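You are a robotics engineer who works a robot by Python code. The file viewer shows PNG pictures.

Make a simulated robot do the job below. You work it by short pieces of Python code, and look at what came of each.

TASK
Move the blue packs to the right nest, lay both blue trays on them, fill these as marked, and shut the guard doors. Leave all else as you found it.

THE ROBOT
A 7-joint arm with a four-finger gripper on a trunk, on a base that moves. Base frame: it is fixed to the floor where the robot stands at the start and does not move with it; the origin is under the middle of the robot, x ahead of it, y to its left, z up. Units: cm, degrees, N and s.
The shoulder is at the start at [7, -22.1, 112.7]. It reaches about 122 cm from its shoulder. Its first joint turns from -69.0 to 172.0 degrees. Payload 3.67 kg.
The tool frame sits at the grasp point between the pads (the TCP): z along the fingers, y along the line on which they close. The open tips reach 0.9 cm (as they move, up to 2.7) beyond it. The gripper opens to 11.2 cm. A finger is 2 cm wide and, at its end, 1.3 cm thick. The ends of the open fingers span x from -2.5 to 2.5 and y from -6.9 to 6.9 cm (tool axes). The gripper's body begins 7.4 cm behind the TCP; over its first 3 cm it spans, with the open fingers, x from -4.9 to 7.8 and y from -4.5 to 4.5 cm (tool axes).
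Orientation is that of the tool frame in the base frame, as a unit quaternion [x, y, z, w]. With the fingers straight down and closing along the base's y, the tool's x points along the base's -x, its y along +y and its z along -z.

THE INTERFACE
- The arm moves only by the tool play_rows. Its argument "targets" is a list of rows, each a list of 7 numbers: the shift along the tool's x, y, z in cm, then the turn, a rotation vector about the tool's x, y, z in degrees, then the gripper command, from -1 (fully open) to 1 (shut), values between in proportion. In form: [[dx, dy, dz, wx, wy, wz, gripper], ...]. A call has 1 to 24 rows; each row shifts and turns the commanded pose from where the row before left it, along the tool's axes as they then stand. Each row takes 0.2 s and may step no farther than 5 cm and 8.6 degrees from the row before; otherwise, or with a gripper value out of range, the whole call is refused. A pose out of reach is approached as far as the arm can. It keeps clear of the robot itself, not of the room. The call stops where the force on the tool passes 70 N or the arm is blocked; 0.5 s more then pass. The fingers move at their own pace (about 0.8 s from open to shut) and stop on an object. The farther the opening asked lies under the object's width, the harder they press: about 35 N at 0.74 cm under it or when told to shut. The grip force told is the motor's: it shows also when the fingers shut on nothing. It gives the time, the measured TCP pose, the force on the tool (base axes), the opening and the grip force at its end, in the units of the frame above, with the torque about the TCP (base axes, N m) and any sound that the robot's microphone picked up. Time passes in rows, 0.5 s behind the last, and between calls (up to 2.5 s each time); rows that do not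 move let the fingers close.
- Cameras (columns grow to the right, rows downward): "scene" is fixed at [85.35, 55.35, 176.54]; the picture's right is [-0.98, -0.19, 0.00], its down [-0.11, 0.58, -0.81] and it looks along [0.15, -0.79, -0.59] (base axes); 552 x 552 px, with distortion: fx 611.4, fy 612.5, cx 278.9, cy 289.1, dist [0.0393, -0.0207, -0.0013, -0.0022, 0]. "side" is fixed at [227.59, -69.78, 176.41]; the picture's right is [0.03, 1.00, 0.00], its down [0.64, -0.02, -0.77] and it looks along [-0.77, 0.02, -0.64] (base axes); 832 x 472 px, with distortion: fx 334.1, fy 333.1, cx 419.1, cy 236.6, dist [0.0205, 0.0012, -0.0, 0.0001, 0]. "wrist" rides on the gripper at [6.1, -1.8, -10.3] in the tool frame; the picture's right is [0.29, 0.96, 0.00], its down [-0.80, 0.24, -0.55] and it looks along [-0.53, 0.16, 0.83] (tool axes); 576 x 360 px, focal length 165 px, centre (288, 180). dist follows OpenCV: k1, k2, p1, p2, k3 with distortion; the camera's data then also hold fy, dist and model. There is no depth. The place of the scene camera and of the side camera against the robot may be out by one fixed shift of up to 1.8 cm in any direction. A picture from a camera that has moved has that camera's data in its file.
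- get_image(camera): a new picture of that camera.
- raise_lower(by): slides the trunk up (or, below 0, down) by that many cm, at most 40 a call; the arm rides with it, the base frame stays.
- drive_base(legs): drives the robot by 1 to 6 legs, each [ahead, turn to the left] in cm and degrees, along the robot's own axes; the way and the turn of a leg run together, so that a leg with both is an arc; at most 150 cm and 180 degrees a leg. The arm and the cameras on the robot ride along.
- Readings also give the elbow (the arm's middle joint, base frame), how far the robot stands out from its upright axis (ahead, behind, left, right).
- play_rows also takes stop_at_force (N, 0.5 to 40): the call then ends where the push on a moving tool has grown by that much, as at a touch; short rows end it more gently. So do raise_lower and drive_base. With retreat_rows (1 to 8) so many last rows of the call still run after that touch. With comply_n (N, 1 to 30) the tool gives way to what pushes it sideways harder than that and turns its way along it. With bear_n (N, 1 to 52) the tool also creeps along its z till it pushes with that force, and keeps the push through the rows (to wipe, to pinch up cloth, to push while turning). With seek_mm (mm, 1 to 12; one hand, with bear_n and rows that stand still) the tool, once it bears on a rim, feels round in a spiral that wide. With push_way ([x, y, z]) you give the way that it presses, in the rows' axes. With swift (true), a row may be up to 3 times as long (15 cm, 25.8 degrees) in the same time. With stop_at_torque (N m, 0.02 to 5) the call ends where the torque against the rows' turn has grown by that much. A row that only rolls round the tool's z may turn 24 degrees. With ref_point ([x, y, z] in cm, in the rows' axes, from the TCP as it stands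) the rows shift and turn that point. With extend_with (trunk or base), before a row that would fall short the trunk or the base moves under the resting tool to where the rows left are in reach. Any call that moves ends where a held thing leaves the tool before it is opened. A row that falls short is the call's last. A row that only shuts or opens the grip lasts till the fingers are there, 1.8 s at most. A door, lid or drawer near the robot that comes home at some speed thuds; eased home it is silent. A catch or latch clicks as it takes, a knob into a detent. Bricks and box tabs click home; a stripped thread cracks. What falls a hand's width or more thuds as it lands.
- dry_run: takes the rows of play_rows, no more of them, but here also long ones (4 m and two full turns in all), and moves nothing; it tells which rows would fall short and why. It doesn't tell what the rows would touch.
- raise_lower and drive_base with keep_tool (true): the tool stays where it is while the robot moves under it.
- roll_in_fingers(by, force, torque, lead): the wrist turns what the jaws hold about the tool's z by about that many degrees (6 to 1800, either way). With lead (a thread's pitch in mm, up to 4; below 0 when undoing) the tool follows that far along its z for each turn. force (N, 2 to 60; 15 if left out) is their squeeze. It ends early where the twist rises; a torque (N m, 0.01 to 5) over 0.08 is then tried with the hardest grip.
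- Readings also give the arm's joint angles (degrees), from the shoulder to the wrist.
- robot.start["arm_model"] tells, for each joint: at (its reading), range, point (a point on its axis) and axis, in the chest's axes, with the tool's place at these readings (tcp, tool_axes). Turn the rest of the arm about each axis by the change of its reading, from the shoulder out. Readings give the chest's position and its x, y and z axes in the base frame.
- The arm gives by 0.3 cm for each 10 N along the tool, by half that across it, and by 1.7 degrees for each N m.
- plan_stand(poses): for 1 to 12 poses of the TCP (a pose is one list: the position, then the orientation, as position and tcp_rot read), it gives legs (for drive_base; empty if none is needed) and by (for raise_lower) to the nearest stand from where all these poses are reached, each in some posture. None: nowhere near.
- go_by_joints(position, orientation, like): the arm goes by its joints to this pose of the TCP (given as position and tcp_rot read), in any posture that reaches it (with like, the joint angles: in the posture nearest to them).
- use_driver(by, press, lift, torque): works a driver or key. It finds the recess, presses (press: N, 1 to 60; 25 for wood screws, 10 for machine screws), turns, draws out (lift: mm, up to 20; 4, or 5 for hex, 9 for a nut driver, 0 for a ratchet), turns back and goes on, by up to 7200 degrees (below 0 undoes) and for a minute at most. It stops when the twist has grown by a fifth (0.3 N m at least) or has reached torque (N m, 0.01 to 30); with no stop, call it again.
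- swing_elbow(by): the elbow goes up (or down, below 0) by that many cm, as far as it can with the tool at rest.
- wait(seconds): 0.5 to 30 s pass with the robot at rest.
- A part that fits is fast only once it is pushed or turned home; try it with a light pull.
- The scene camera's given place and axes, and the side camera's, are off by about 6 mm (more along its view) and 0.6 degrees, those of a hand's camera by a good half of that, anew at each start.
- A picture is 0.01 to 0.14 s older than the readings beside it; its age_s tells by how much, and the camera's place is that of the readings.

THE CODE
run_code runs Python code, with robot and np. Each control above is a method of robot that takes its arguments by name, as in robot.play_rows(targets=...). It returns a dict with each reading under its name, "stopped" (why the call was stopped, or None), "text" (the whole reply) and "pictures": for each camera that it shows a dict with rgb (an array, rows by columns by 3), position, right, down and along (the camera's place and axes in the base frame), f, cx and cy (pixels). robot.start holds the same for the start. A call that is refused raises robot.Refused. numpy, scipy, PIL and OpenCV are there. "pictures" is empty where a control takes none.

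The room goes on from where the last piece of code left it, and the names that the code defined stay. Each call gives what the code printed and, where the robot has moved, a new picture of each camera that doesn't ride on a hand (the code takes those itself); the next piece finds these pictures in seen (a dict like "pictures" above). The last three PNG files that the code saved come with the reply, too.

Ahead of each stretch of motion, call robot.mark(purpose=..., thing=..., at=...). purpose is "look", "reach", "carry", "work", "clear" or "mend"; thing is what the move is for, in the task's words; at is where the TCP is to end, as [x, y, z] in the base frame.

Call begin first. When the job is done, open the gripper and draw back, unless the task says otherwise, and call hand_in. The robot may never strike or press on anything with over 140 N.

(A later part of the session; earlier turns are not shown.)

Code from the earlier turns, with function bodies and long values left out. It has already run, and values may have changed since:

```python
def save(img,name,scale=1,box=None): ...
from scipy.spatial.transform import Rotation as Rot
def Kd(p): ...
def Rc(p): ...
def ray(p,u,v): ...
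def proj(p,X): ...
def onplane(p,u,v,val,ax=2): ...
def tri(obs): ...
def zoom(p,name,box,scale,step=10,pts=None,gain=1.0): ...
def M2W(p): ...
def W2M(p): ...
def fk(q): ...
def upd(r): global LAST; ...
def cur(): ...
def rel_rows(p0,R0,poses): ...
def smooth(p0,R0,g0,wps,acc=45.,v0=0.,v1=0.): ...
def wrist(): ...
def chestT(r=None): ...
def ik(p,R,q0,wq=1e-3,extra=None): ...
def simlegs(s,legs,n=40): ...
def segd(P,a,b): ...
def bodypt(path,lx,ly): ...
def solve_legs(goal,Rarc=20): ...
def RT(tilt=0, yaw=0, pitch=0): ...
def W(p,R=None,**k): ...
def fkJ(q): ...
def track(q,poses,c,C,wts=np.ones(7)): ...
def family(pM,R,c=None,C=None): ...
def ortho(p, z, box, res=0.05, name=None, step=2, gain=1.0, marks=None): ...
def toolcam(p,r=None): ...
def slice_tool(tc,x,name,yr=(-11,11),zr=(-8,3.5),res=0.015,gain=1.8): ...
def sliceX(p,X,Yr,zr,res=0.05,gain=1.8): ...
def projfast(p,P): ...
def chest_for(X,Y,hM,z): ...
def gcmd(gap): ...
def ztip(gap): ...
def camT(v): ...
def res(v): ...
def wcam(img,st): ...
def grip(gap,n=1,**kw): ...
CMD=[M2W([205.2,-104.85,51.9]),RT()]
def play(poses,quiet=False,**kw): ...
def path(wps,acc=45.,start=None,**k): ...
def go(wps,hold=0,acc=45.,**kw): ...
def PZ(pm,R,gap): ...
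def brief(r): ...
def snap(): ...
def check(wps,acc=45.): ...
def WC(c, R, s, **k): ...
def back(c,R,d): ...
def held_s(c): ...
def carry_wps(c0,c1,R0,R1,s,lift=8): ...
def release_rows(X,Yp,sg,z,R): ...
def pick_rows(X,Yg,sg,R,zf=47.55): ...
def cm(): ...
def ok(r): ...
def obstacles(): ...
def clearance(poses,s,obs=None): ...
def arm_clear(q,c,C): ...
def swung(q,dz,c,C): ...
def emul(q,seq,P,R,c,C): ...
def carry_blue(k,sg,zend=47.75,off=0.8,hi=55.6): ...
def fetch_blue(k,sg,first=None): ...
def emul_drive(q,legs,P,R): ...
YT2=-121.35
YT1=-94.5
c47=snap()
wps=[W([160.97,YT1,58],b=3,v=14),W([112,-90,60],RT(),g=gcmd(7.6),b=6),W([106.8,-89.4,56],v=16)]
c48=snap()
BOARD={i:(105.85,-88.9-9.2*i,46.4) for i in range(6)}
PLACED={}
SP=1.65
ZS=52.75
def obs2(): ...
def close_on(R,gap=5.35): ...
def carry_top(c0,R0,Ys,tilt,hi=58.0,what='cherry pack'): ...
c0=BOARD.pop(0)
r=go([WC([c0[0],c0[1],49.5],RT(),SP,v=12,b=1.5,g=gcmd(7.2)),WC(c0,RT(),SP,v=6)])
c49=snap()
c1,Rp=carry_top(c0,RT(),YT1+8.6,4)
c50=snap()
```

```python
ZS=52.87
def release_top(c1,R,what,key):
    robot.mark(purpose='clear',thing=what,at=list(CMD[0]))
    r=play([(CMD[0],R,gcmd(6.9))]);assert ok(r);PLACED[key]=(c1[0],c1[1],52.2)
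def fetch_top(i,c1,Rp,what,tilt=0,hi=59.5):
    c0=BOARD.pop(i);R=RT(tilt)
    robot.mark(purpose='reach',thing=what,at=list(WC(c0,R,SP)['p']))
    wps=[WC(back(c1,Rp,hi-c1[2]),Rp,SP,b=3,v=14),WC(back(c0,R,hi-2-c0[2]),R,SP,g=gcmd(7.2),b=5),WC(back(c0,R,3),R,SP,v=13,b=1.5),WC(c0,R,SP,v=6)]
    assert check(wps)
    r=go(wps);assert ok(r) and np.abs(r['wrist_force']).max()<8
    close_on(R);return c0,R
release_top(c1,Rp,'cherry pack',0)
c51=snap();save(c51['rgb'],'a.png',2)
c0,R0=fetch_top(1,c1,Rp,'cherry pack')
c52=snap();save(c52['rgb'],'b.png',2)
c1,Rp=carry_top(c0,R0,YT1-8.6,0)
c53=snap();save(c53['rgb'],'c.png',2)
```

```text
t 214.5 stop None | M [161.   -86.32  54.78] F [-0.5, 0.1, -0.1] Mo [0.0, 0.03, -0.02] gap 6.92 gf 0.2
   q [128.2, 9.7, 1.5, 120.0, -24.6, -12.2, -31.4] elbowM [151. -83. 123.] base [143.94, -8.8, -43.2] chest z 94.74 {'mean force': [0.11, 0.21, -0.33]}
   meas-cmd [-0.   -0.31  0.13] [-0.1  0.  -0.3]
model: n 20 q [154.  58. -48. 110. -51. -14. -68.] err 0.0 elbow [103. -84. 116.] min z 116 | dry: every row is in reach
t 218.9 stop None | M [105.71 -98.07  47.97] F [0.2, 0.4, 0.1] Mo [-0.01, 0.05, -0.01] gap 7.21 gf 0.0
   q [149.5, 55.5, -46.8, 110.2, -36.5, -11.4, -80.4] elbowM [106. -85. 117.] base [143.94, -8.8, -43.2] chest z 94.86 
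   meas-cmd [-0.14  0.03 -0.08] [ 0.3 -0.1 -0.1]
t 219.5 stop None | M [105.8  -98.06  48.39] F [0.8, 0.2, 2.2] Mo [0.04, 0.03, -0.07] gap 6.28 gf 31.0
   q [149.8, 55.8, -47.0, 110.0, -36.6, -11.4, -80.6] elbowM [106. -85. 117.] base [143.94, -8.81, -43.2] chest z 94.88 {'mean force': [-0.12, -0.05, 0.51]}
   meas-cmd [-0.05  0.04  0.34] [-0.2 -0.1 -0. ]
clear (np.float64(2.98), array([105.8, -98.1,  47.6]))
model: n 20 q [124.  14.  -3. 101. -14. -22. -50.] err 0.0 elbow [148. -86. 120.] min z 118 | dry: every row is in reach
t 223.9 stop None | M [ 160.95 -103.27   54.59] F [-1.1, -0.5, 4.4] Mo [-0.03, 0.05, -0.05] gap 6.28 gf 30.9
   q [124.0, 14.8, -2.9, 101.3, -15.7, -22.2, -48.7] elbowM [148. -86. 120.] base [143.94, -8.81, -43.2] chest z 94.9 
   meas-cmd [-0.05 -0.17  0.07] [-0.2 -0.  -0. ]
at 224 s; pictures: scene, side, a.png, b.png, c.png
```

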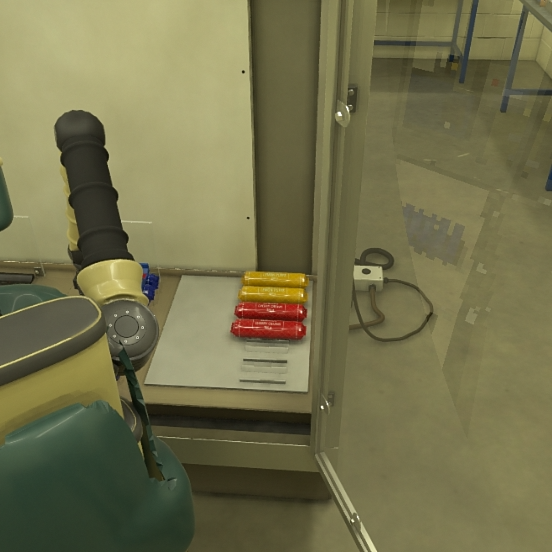

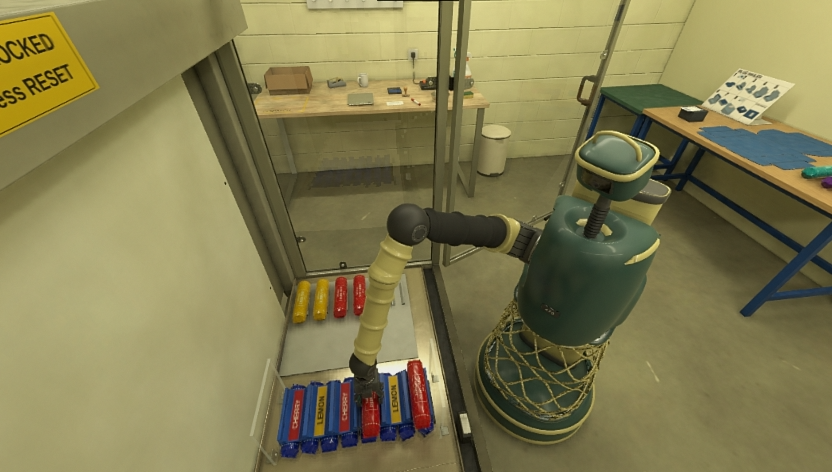

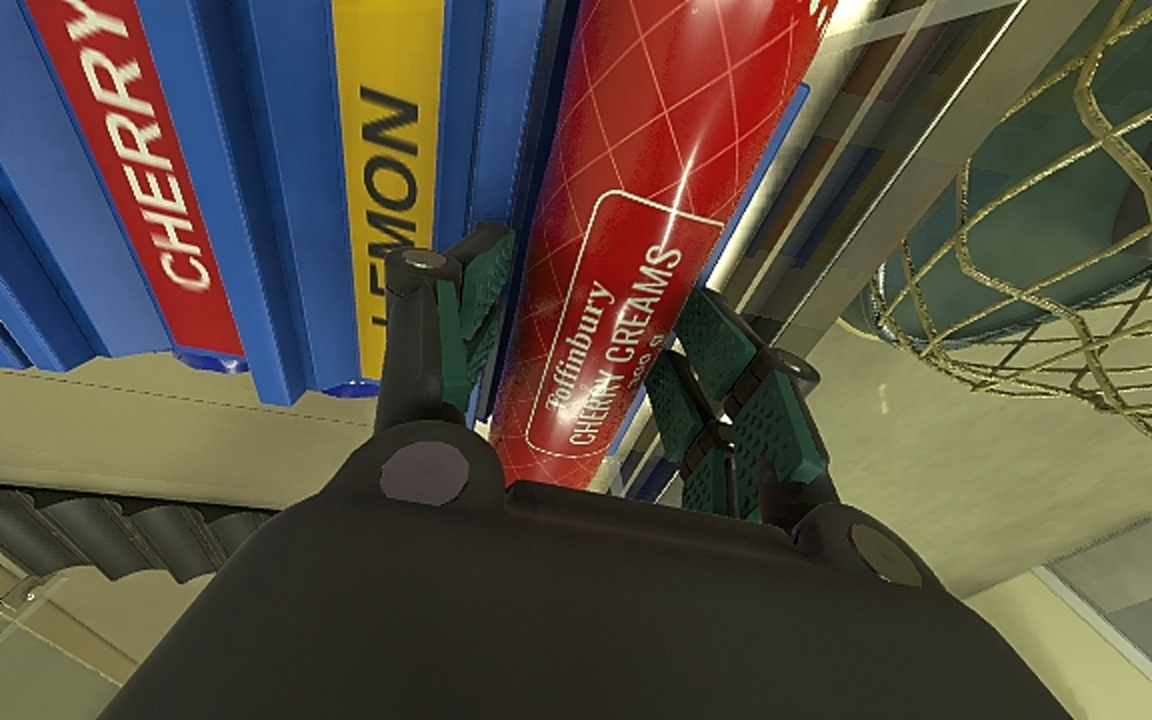

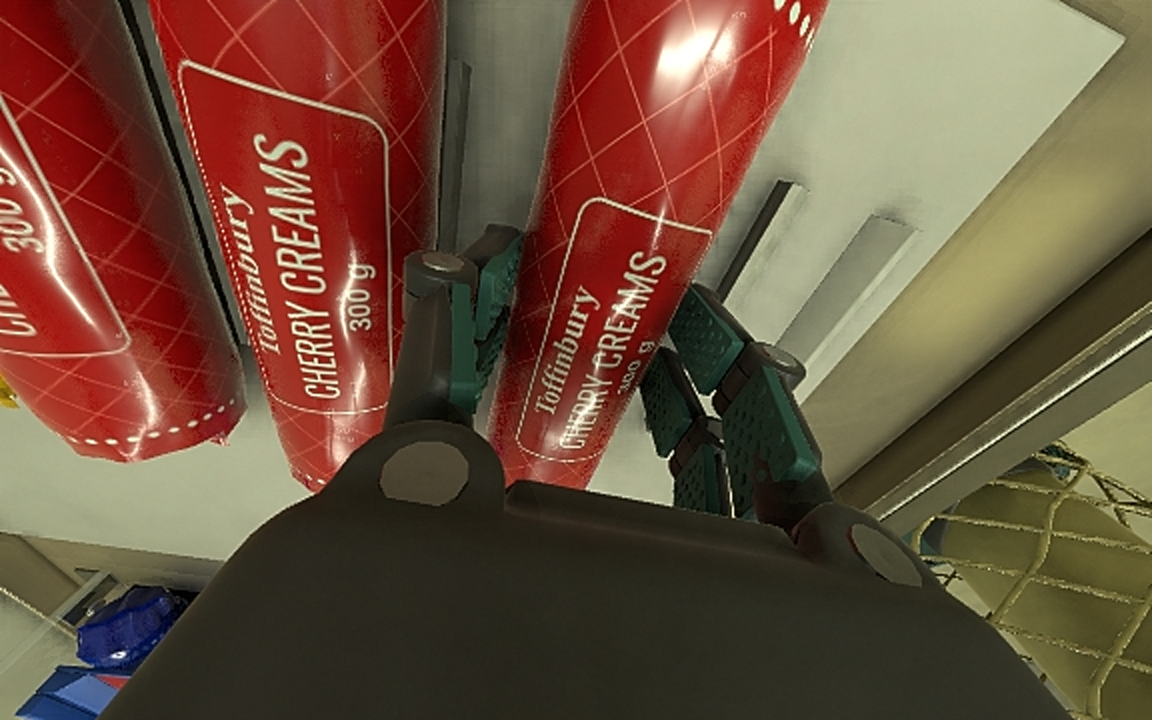

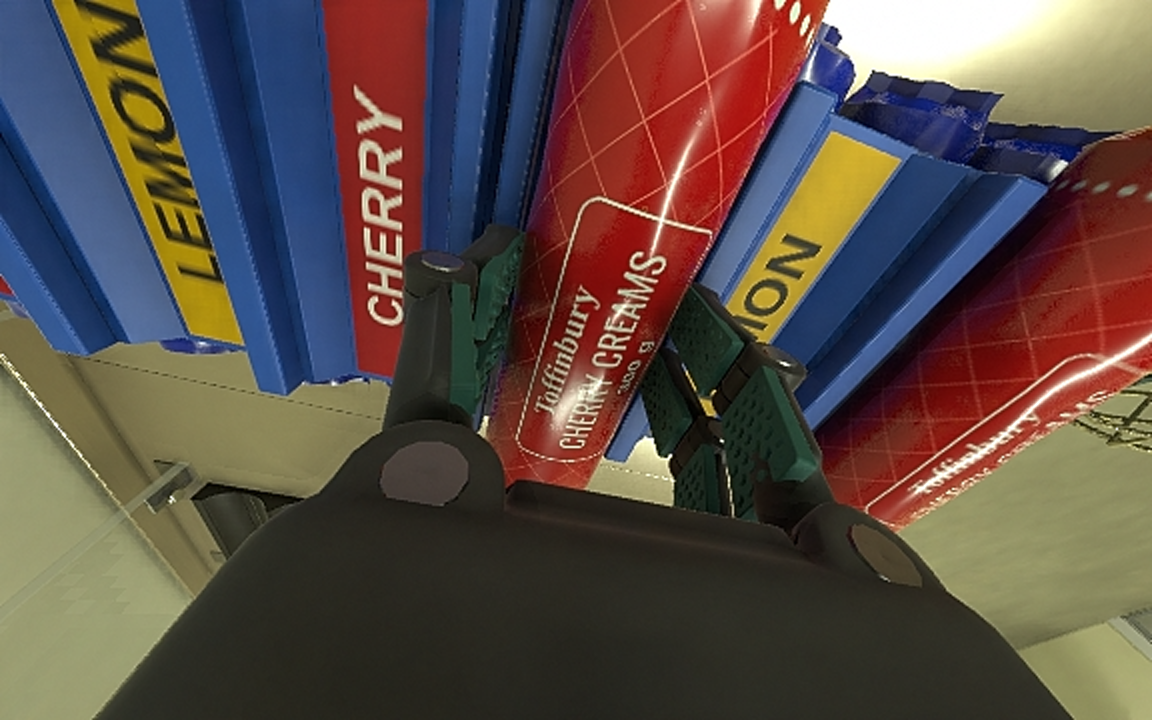

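```python
ZS=53.0;CMD[0]=CMD[0]+M2W([0,-0.08,0])
release_top(c1,Rp,'cherry pack',1)
c0,R0=fetch_top(2,c1,Rp,'cherry pack')
c54=snap();save(c54['rgb'],'a.png',2);ortho(c54,46.4,(92,124,-140,-100),0.045,'b.png',step=1,gain=1.3);print(W2M(c54['position']))
c1,Rp=carry_top(c0,R0,YT2+8.6,0,hi=59)
release_top(c1,Rp,'cherry pack',2)
c55=snap();save(c55['rgb'],'c.png',2)
```

```text
t 225.4 stop None | M [ 160.92 -103.27   54.61] F [0.1, 0.8, -0.1] Mo [0.02, -0.02, -0.04] gap 6.89 gf 0.1
   q [124.1, 14.9, -2.8, 101.3, -15.7, -22.3, -48.8] elbowM [148. -86. 120.] base [143.94, -8.81, -43.2] chest z 94.88 {'mean force': [-0.28, 0.19, -0.58]}
   meas-cmd [-0.08 -0.09  0.09] [-0.1 -0.1 -0. ]
model: n 20 q [146.  60. -38.  97. -36. -22. -81.] err 0.0 elbow [105. -86. 114.] min z 114 | dry: every row is in reach
t 230.5 stop None | M [ 105.81 -107.04   48.08] F [-0.4, -0.3, 0.9] Mo [0.05, 0.0, 0.01] gap 7.21 gf 0.0
   q [147.0, 58.7, -38.9, 98.5, -36.3, -21.6, -80.8] elbowM [105. -86. 114.] base [143.94, -8.81, -43.2] chest z 94.81 
   meas-cmd [-0.04  0.26  0.03] [0.1 0.  0.1]
t 231.1 stop None | M [ 105.71 -107.34   47.95] F [2.0, -1.9, 1.7] Mo [-0.08, -0.12, 0.22] gap 6.24 gf 31.2
   q [146.7, 58.9, -38.7, 98.2, -36.3, -21.8, -80.8] elbowM [105. -86. 114.] base [143.94, -8.81, -43.2] chest z 94.82 {'mean force': [0.31, -1.32, 0.98]}
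   meas-cmd [-0.14 -0.04 -0.1 ] [ 0.1  0.  -0. ]
[  99.99283042 -109.56371158   58.0260425 ]
clear (np.float64(2.99), array([ 105.8, -107.3,   47.7]))
model: n 20 q [120.  19.  -1.  88. -17. -31. -52.] err 0.0 elbow [145. -90. 116.] min z 115 | dry: every row is in reach
t 236.2 stop None | M [ 160.8  -112.75   54.91] F [-0.2, -0.8, -2.7] Mo [0.0, 0.01, 0.05] gap 6.24 gf 31.3
   q [119.9, 20.2, -0.8, 87.7, -17.4, -31.9, -52.6] elbowM [144. -90. 116.] base [143.94, -8.81, -43.2] chest z 94.88 
   meas-cmd [-0.2   0.    0.26] [0.2 0.  0.1]
t 237.0 stop None | M [ 160.79 -112.71   54.93] F [1.3, -0.6, -0.1] Mo [0.01, 0.03, -0.01] gap 6.88 gf 0.1
   q [119.9, 20.2, -0.8, 87.7, -17.4, -32.0, -52.6] elbowM [144. -90. 116.] base [143.94, -8.81, -43.2] chest z 94.88 {'mean force': [-0.24, -0.21, -0.74]}
   meas-cmd [-0.21  0.04  0.28] [ 0.2 -0.1  0.1]
at 237 s; pictures: scene, side, a.png, b.png, c.png
```

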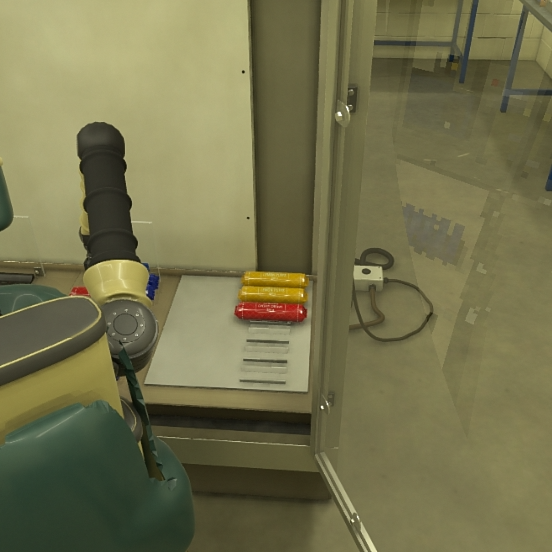

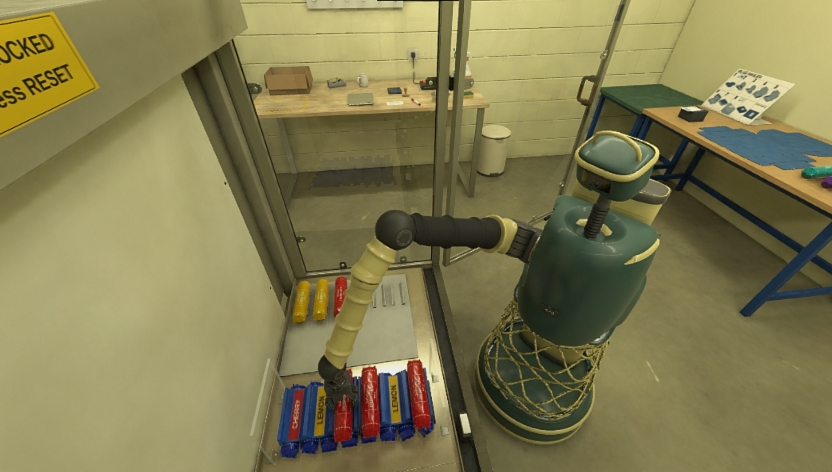

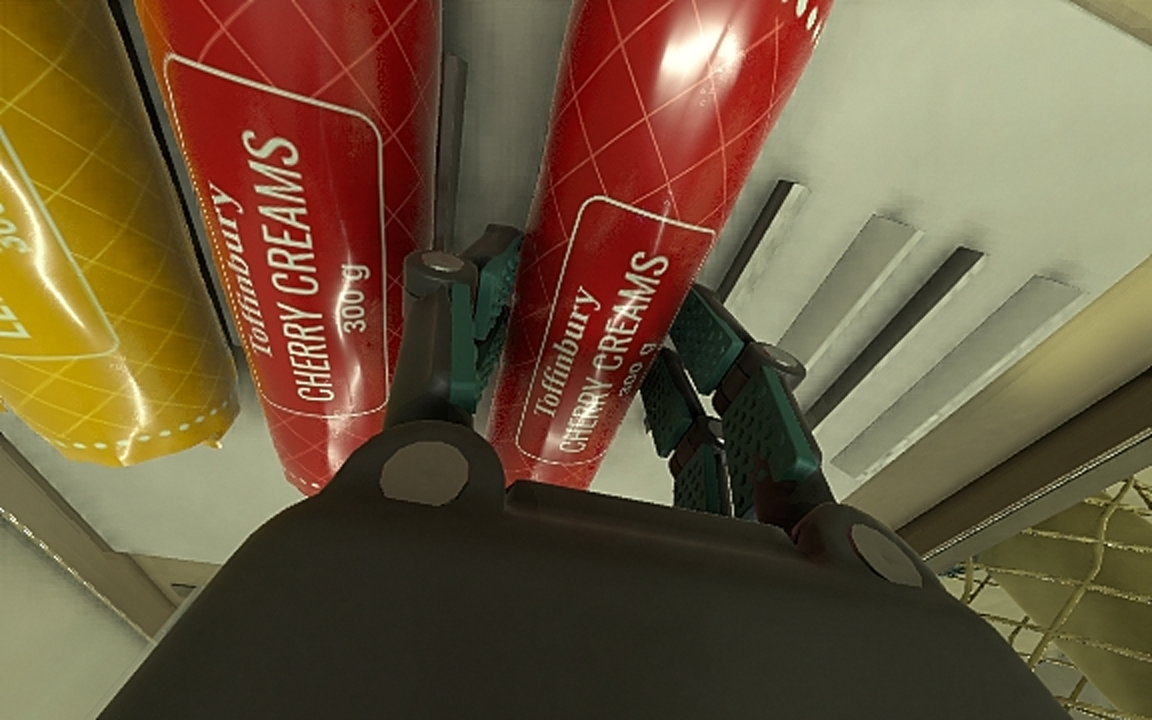

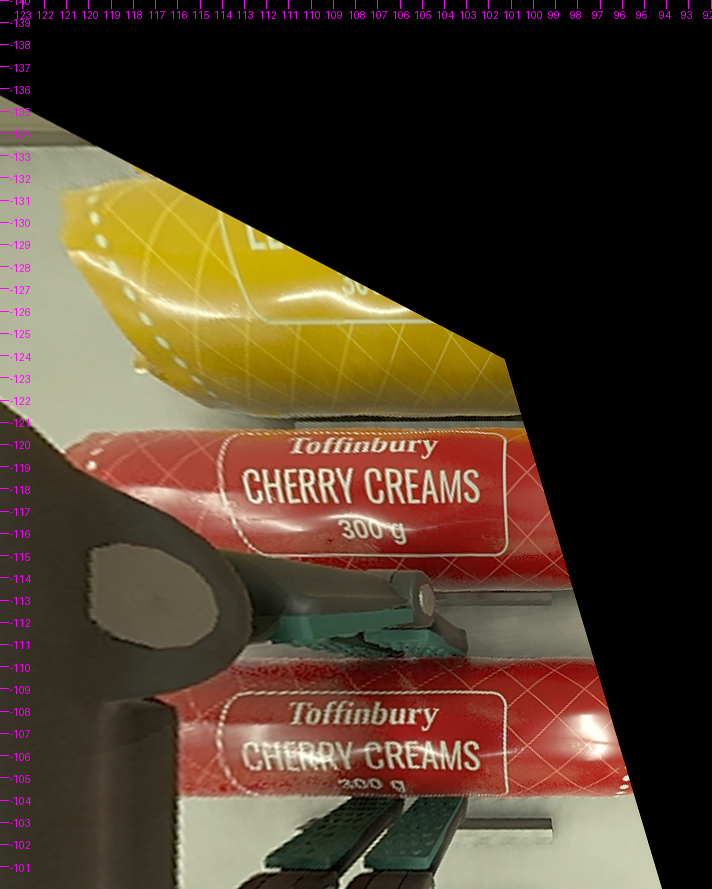

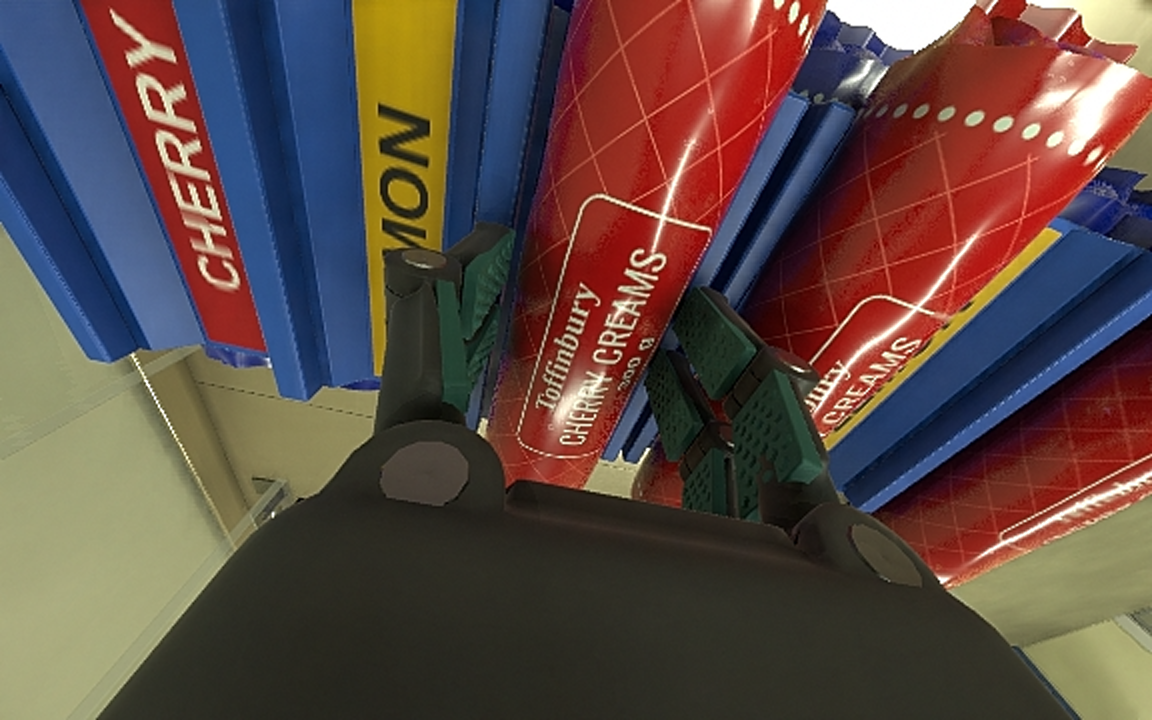

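```python
BOARD[3]=(105.85,-116.6,46.4);BOARD[4]=(105.85,-125.85,46.4);BOARD[5]=(105.85,-135.05,46.4)
CMD[0]=CMD[0]+M2W([-0.1,0.03,0.08])
c0,R0=fetch_top(3,c1,Rp,'cherry pack')
c56=snap();save(c56['rgb'],'a.png',2);ortho(c56,46.4,(92,124,-146,-108),0.045,'b.png',step=1,gain=1.3);print(W2M(c56['position']))
c1,Rp=carry_top(c0,R0,YT2-8.6,-4,hi=59.5)
release_top(c1,Rp,'cherry pack',3)
c57=snap();save(c57['rgb'],'c.png',2)
```

```text
model: n 20 q [138.  63. -26.  83. -34. -32. -84.] err 0.0 elbow [105. -88. 109.] min z 109 | dry: every row is in reach
t 242.1 stop None | M [ 105.65 -116.54   47.95] F [0.5, -0.1, -1.1] Mo [0.02, 0.0, 0.0] gap 7.2 gf 0.1
   q [139.5, 61.2, -28.2, 85.2, -33.7, -30.8, -83.3] elbowM [106. -88. 111.] base [143.94, -8.81, -43.2] chest z 94.92 
   meas-cmd [-0.2   0.06 -0.1 ] [-0.1 -0.2 -0.2]
t 242.7 stop None | M [ 105.64 -116.69   47.87] F [1.2, -2.2, -0.6] Mo [-0.03, -0.09, 0.05] gap 6.25 gf 30.6
   q [139.4, 61.3, -28.0, 85.0, -33.7, -30.8, -83.4] elbowM [106. -88. 110.] base [143.94, -8.81, -43.2] chest z 94.93 {'mean force': [0.22, -0.46, -0.21]}
   meas-cmd [-0.21 -0.09 -0.18] [-0.2 -0.2 -0.2]
[  99.87733451 -118.82541096   57.9385394 ]
clear (np.float64(3.03), array([ 105.8, -116.6,   47.6]))
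model: n 21 q [108.  23.   3.  59. -17. -45. -60.] err 0.0 elbow [143. -94. 106.] min z 106 | dry: every row is in reach
t 247.2 stop None | M [ 161.13 -129.98   54.76] F [1.1, 0.0, -1.1] Mo [0.06, -0.03, -0.04] gap 6.25 gf 31.2
   q [106.9, 23.8, 3.6, 56.6, -16.0, -46.6, -60.6] elbowM [144. -94. 105.] base [143.94, -8.81, -43.2] chest z 94.86 
   meas-cmd [ 0.13 -0.15 -0.14] [ 0.3  0.1 -0.4]
t 248.4 stop None | M [ 160.96 -130.03   54.8 ] F [0.2, 0.0, 0.2] Mo [0.01, -0.02, -0.03] gap 6.88 gf 0.1
   q [107.0, 23.9, 3.5, 56.7, -16.0, -46.5, -60.6] elbowM [144. -94. 105.] base [143.94, -8.81, -43.2] chest z 94.85 {'mean force': [0.27, -0.02, 0.04]}
   meas-cmd [-0.04 -0.2  -0.1 ] [ 0.2  0.1 -0.4]
at 248 s; pictures: scene, side, a.png, b.png, c.png
```

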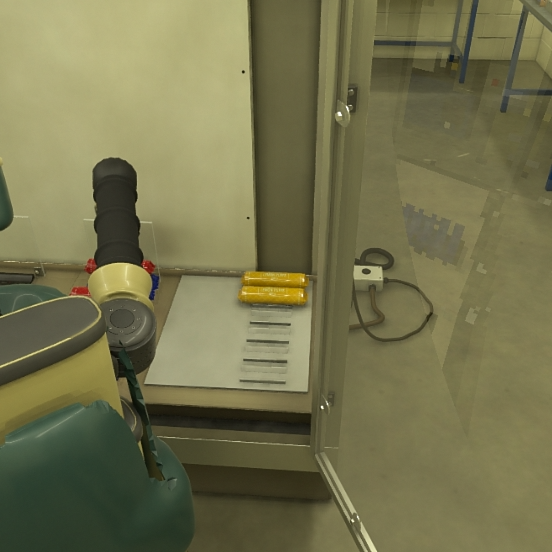

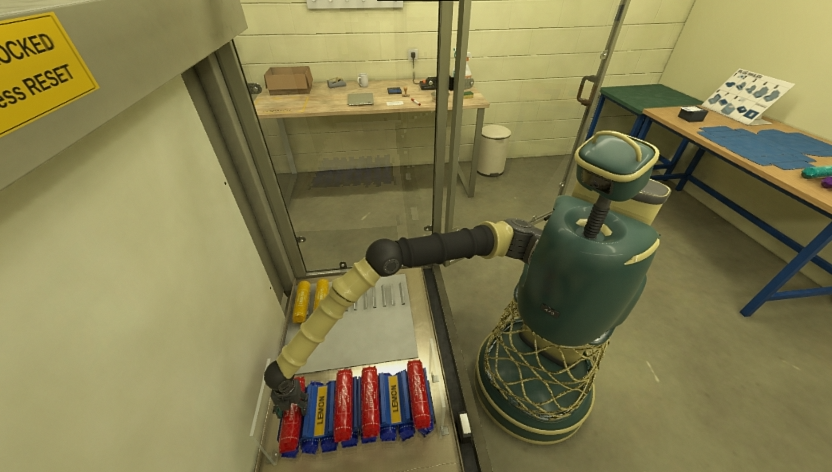

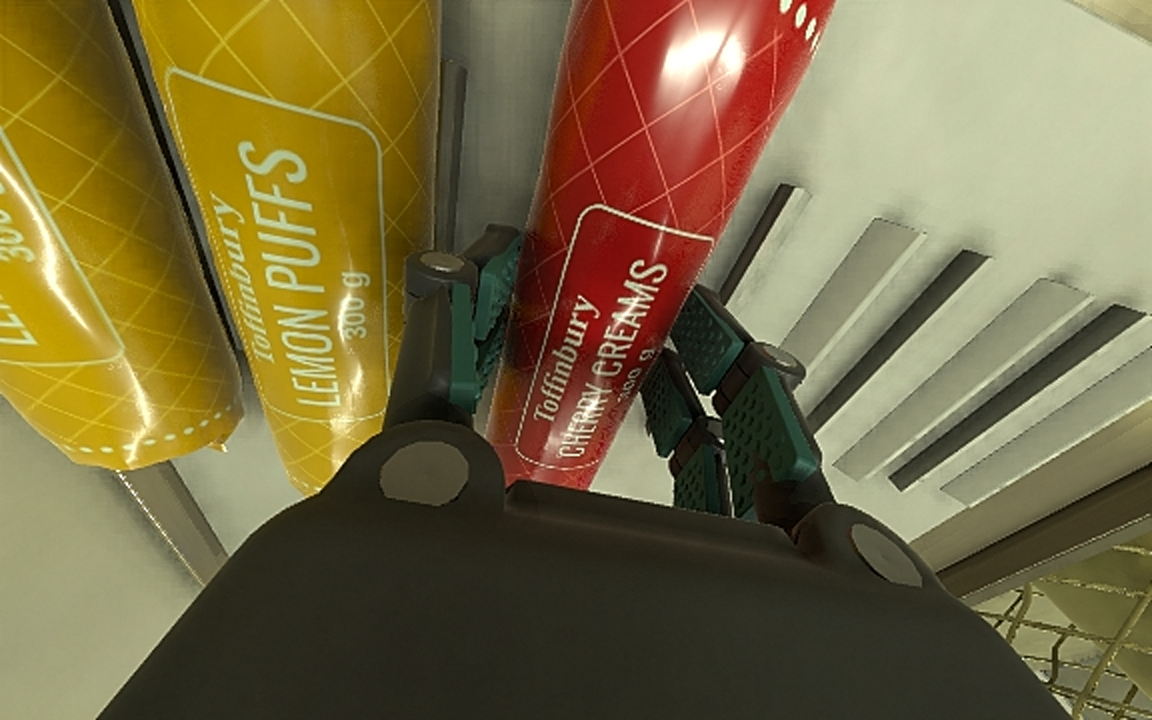

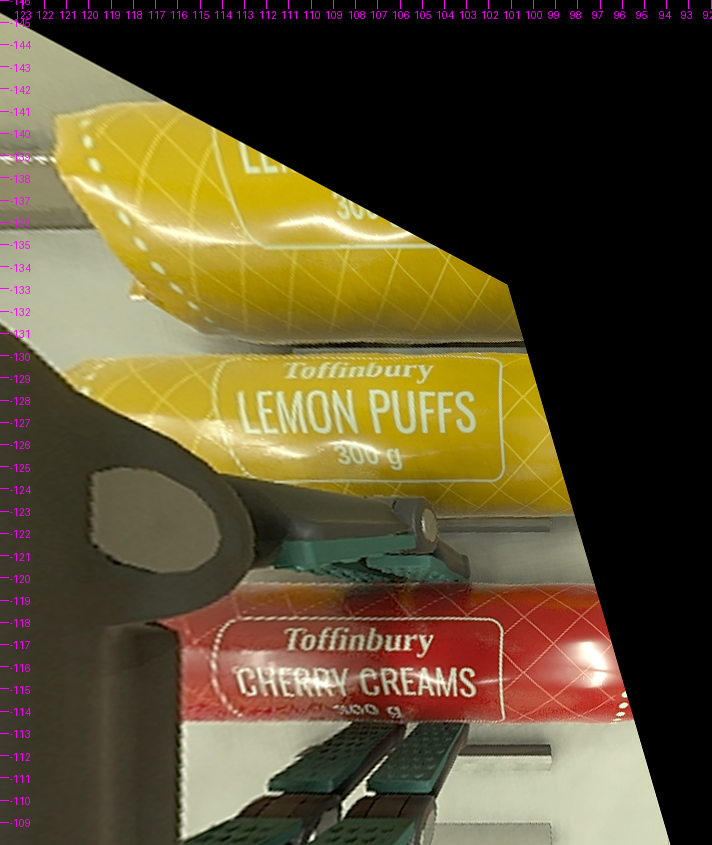

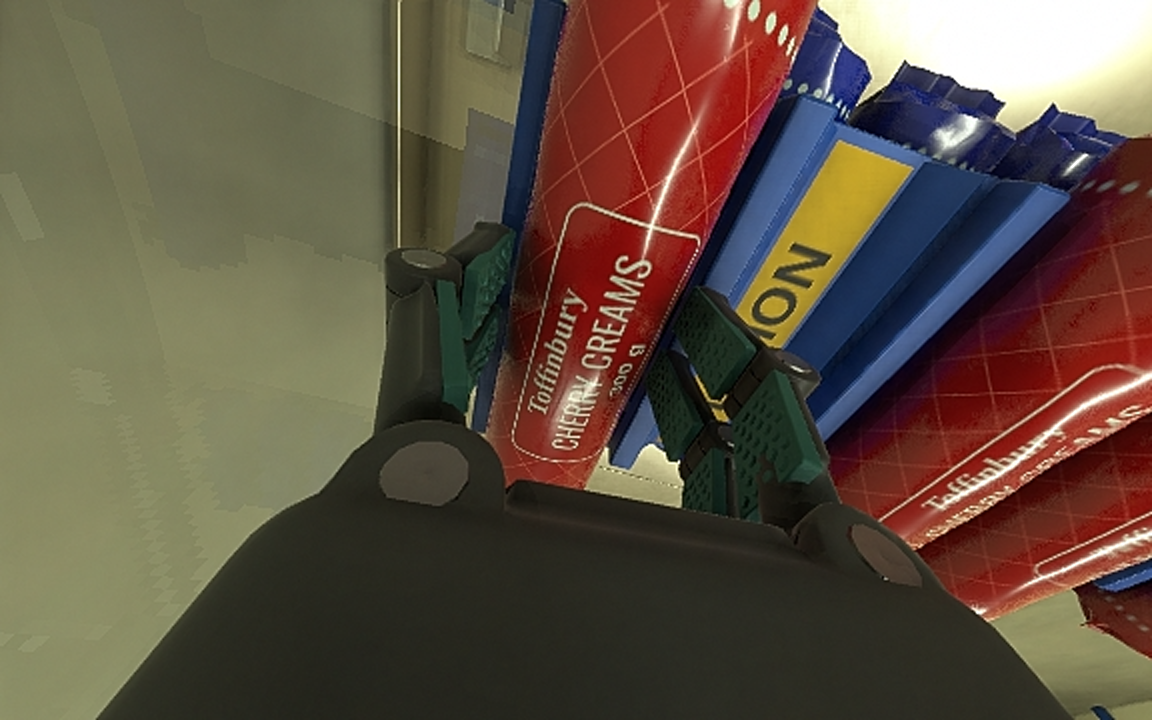

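```python
BOARD[4]=(106.05,-125.92,46.4);BOARD[5]=(106.1,-135.15,46.4)
CMD[0]=CMD[0]+M2W([-0.03,-0.07,-0.1])
c0,R0=fetch_top(4,c1,Rp,'lemon pack')
c58=snap();save(c58['rgb'],'a.png',2);ortho(c58,46.4,(92,124,-150,-118),0.045,'b.png',step=1,gain=1.3);print(W2M(c58['position']))
c1,Rp=carry_top(c0,R0,YT1,0,hi=61,what='lemon pack')
release_top(c1,Rp,'lemon pack',4)
c59=snap();save(c59['rgb'],'c.png',2)
```

```text
model: n 20 q [121.  63.  -9.  65. -28. -42. -90.] err 0.0 elbow [108. -91. 103.] min z 103 | dry: every row is in reach
t 253.6 stop None | M [ 106.1  -125.67   48.19] F [-0.6, -0.6, -0.8] Mo [-0.02, -0.01, 0.03] gap 7.21 gf 0.0
   q [126.0, 61.5, -14.3, 69.4, -28.8, -40.3, -87.9] elbowM [108. -91. 106.] base [143.93, -8.81, -43.2] chest z 94.98 
   meas-cmd [0.05 0.25 0.14] [ 0.   0.  -0.1]
t 254.1 stop None | M [ 106.07 -125.91   48.22] F [-0.2, -3.3, 1.4] Mo [0.01, -0.18, -0.13] gap 6.24 gf 31.2
   q [125.7, 61.5, -14.1, 69.1, -28.7, -40.3, -88.0] elbowM [108. -91. 106.] base [143.94, -8.81, -43.2] chest z 95.15 {'mean force': [0.62, -1.74, 0.73]}
   meas-cmd [0.02 0.01 0.17] [-0.   0.1 -0.1]
[ 100.37646643 -128.10151956   58.31221978]
clear (np.float64(2.34), array([161. , -94.5,  53. ]))
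model: n 23 q [127.   7.  -3. 113. -13. -14. -44.] err 0.0 elbow [151. -83. 123.] min z 106 | dry: every row is in reach
t 259.9 stop None | M [160.98 -94.46  54.57] F [0.7, 0.2, -3.0] Mo [0.0, 0.01, 0.01] gap 6.24 gf 31.5
   q [126.9, 9.7, -2.5, 112.5, -15.6, -14.5, -43.4] elbowM [151. -83. 123.] base [143.94, -8.81, -43.2] chest z 94.73 
   meas-cmd [-0.02  0.04 -0.08] [ 0.1  0.  -0.1]
t 260.4 stop None | M [160.95 -94.51  54.62] F [0.5, -0.9, 0.9] Mo [-0.02, 0.03, 0.0] gap 6.91 gf 0.0
   q [126.9, 9.8, -2.5, 112.5, -15.7, -14.6, -43.5] elbowM [151. -83. 123.] base [143.94, -8.81, -43.2] chest z 94.73 {'mean force': [0.19, 0.05, -1.07]}
   meas-cmd [-0.05 -0.01 -0.03] [ 0.1  0.  -0.1]
at 260 s; pictures: scene, side, a.png, b.png, c.png
```

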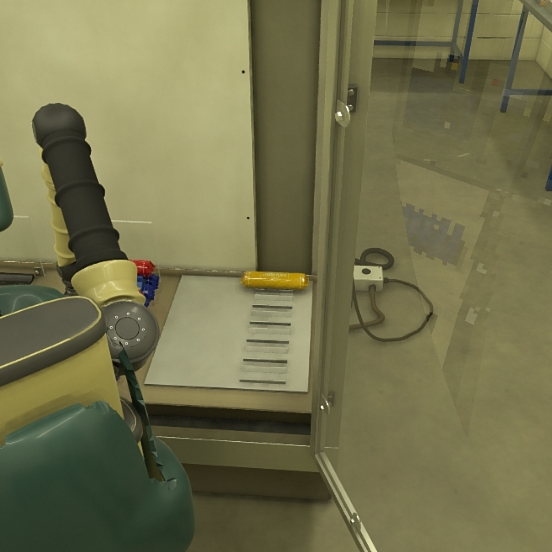

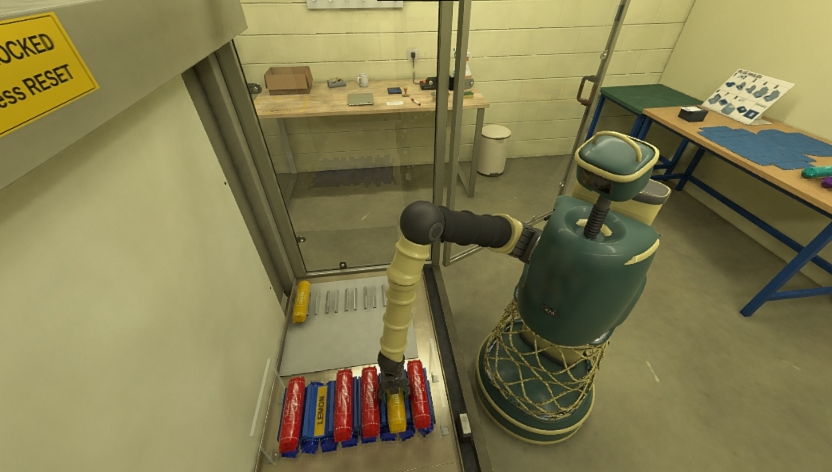

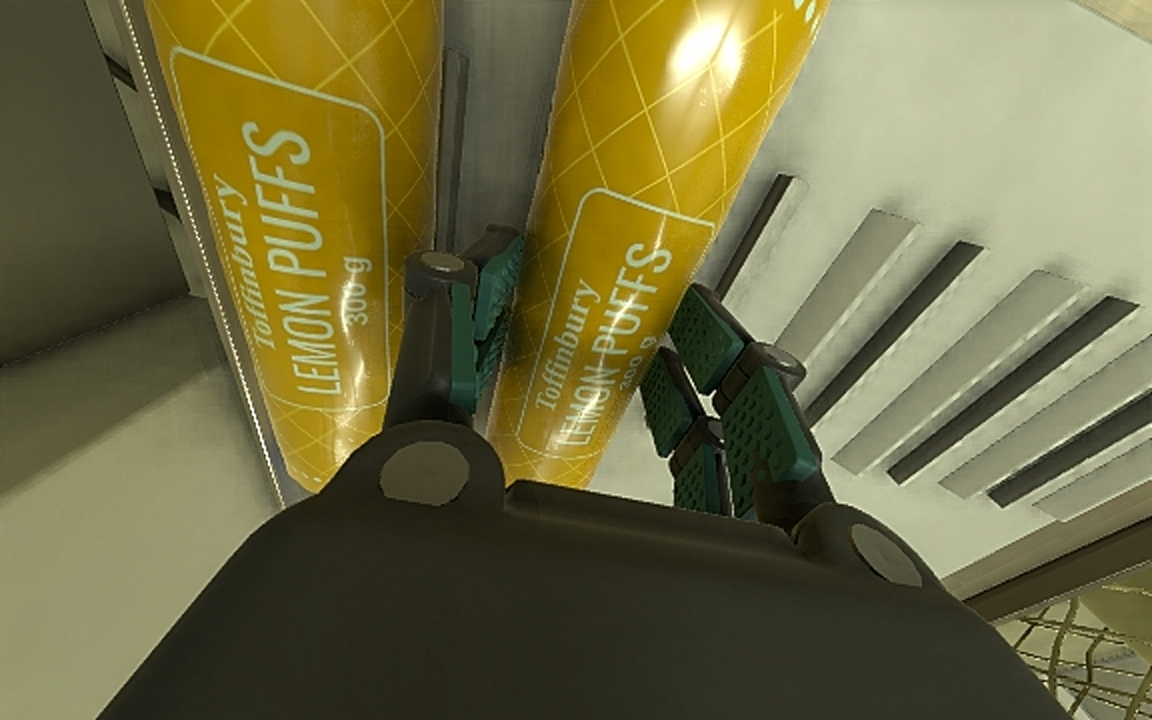

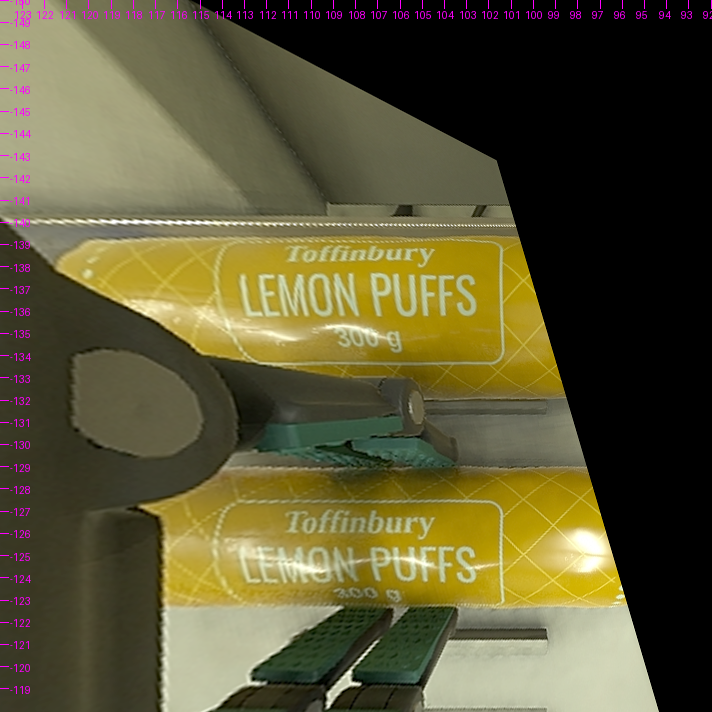

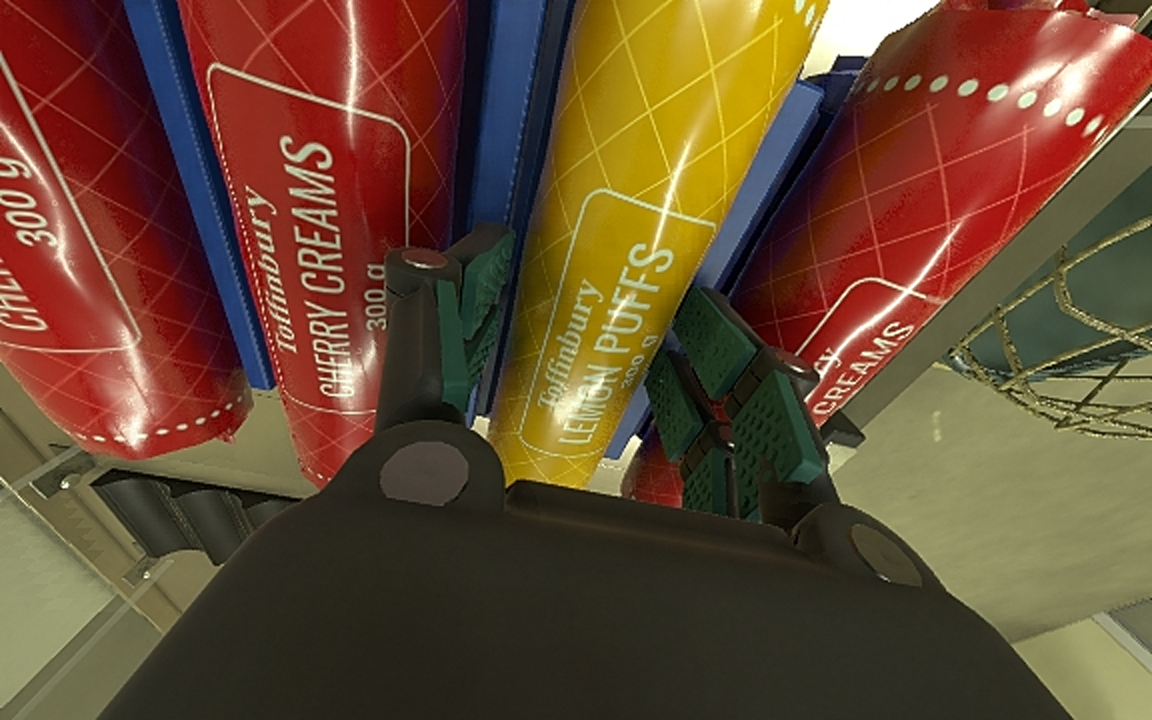

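```python
c0,R0=fetch_top(5,c1,Rp,'lemon pack',tilt=-6)
c60=snap();save(c60['rgb'],'a.png',2)
c1,Rp=carry_top(c0,R0,YT2,0,hi=61,what='lemon pack')
release_top(c1,Rp,'lemon pack',5)
c61=snap();save(c61['rgb'],'c.png',2)
```

```text
model: n 23 q [104.  62.   5.  48. -22. -46. -96.] err 0.0 elbow [111. -93.  97.] min z 97 | dry: every row is in reach
t 265.5 stop None | M [ 105.54 -135.07   48.02] F [0.2, 0.1, -0.6] Mo [0.0, -0.02, 0.01] gap 7.15 gf 0.1
   q [112.5, 61.1, -1.9, 53.9, -24.3, -42.6, -92.5] elbowM [111. -93. 101.] base [143.93, -8.81, -43.2] chest z 95.25 
   meas-cmd [-0.56 -0.09 -0.02] [ 0.  -0.3 -0.1]
t 266.0 stop None | M [ 105.76 -134.95   48.18] F [0.0, -0.6, -0.4] Mo [0.01, -0.11, 0.02] gap 6.27 gf 29.6
   q [111.7, 61.2, -1.2, 53.3, -23.9, -42.9, -92.9] elbowM [111. -93. 101.] base [143.93, -8.81, -43.2] chest z 95.07 {'mean force': [-0.18, 0.25, 0.16]}
   meas-cmd [-0.34  0.03  0.14] [ 0.  -0.4 -0.1]
clear (np.float64(2.34), array([ 161. , -121.4,   53. ]))
model: n 22 q [115.  21.   1.  74. -17. -40. -55.] err 0.0 elbow [143. -93. 111.] min z 100 | dry: every row is in reach
t 270.9 stop None | M [ 160.9  -121.45   54.6 ] F [-0.2, 0.5, -2.4] Mo [-0.03, 0.01, 0.02] gap 6.27 gf 30.0
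   q [113.9, 23.7, 2.4, 72.5, -17.4, -41.0, -56.9] elbowM [143. -92. 111.] base [143.94, -8.81, -43.2] chest z 94.8 
   meas-cmd [-0.1  -0.1  -0.05] [ 0.  -0.3 -0.1]
t 271.5 stop None | M [ 160.95 -121.44   54.61] F [0.6, -0.3, -0.5] Mo [-0.01, 0.01, 0.01] gap 6.9 gf 0.1
   q [113.8, 23.5, 2.3, 72.3, -17.5, -41.2, -56.8] elbowM [143. -92. 111.] base [143.94, -8.81, -43.2] chest z 94.8 {'mean force': [-0.14, 0.15, -0.56]}
   meas-cmd [-0.05 -0.09 -0.04] [ 0.1  0.  -0. ]
at 272 s; pictures: scene, side, a.png, c.png
```

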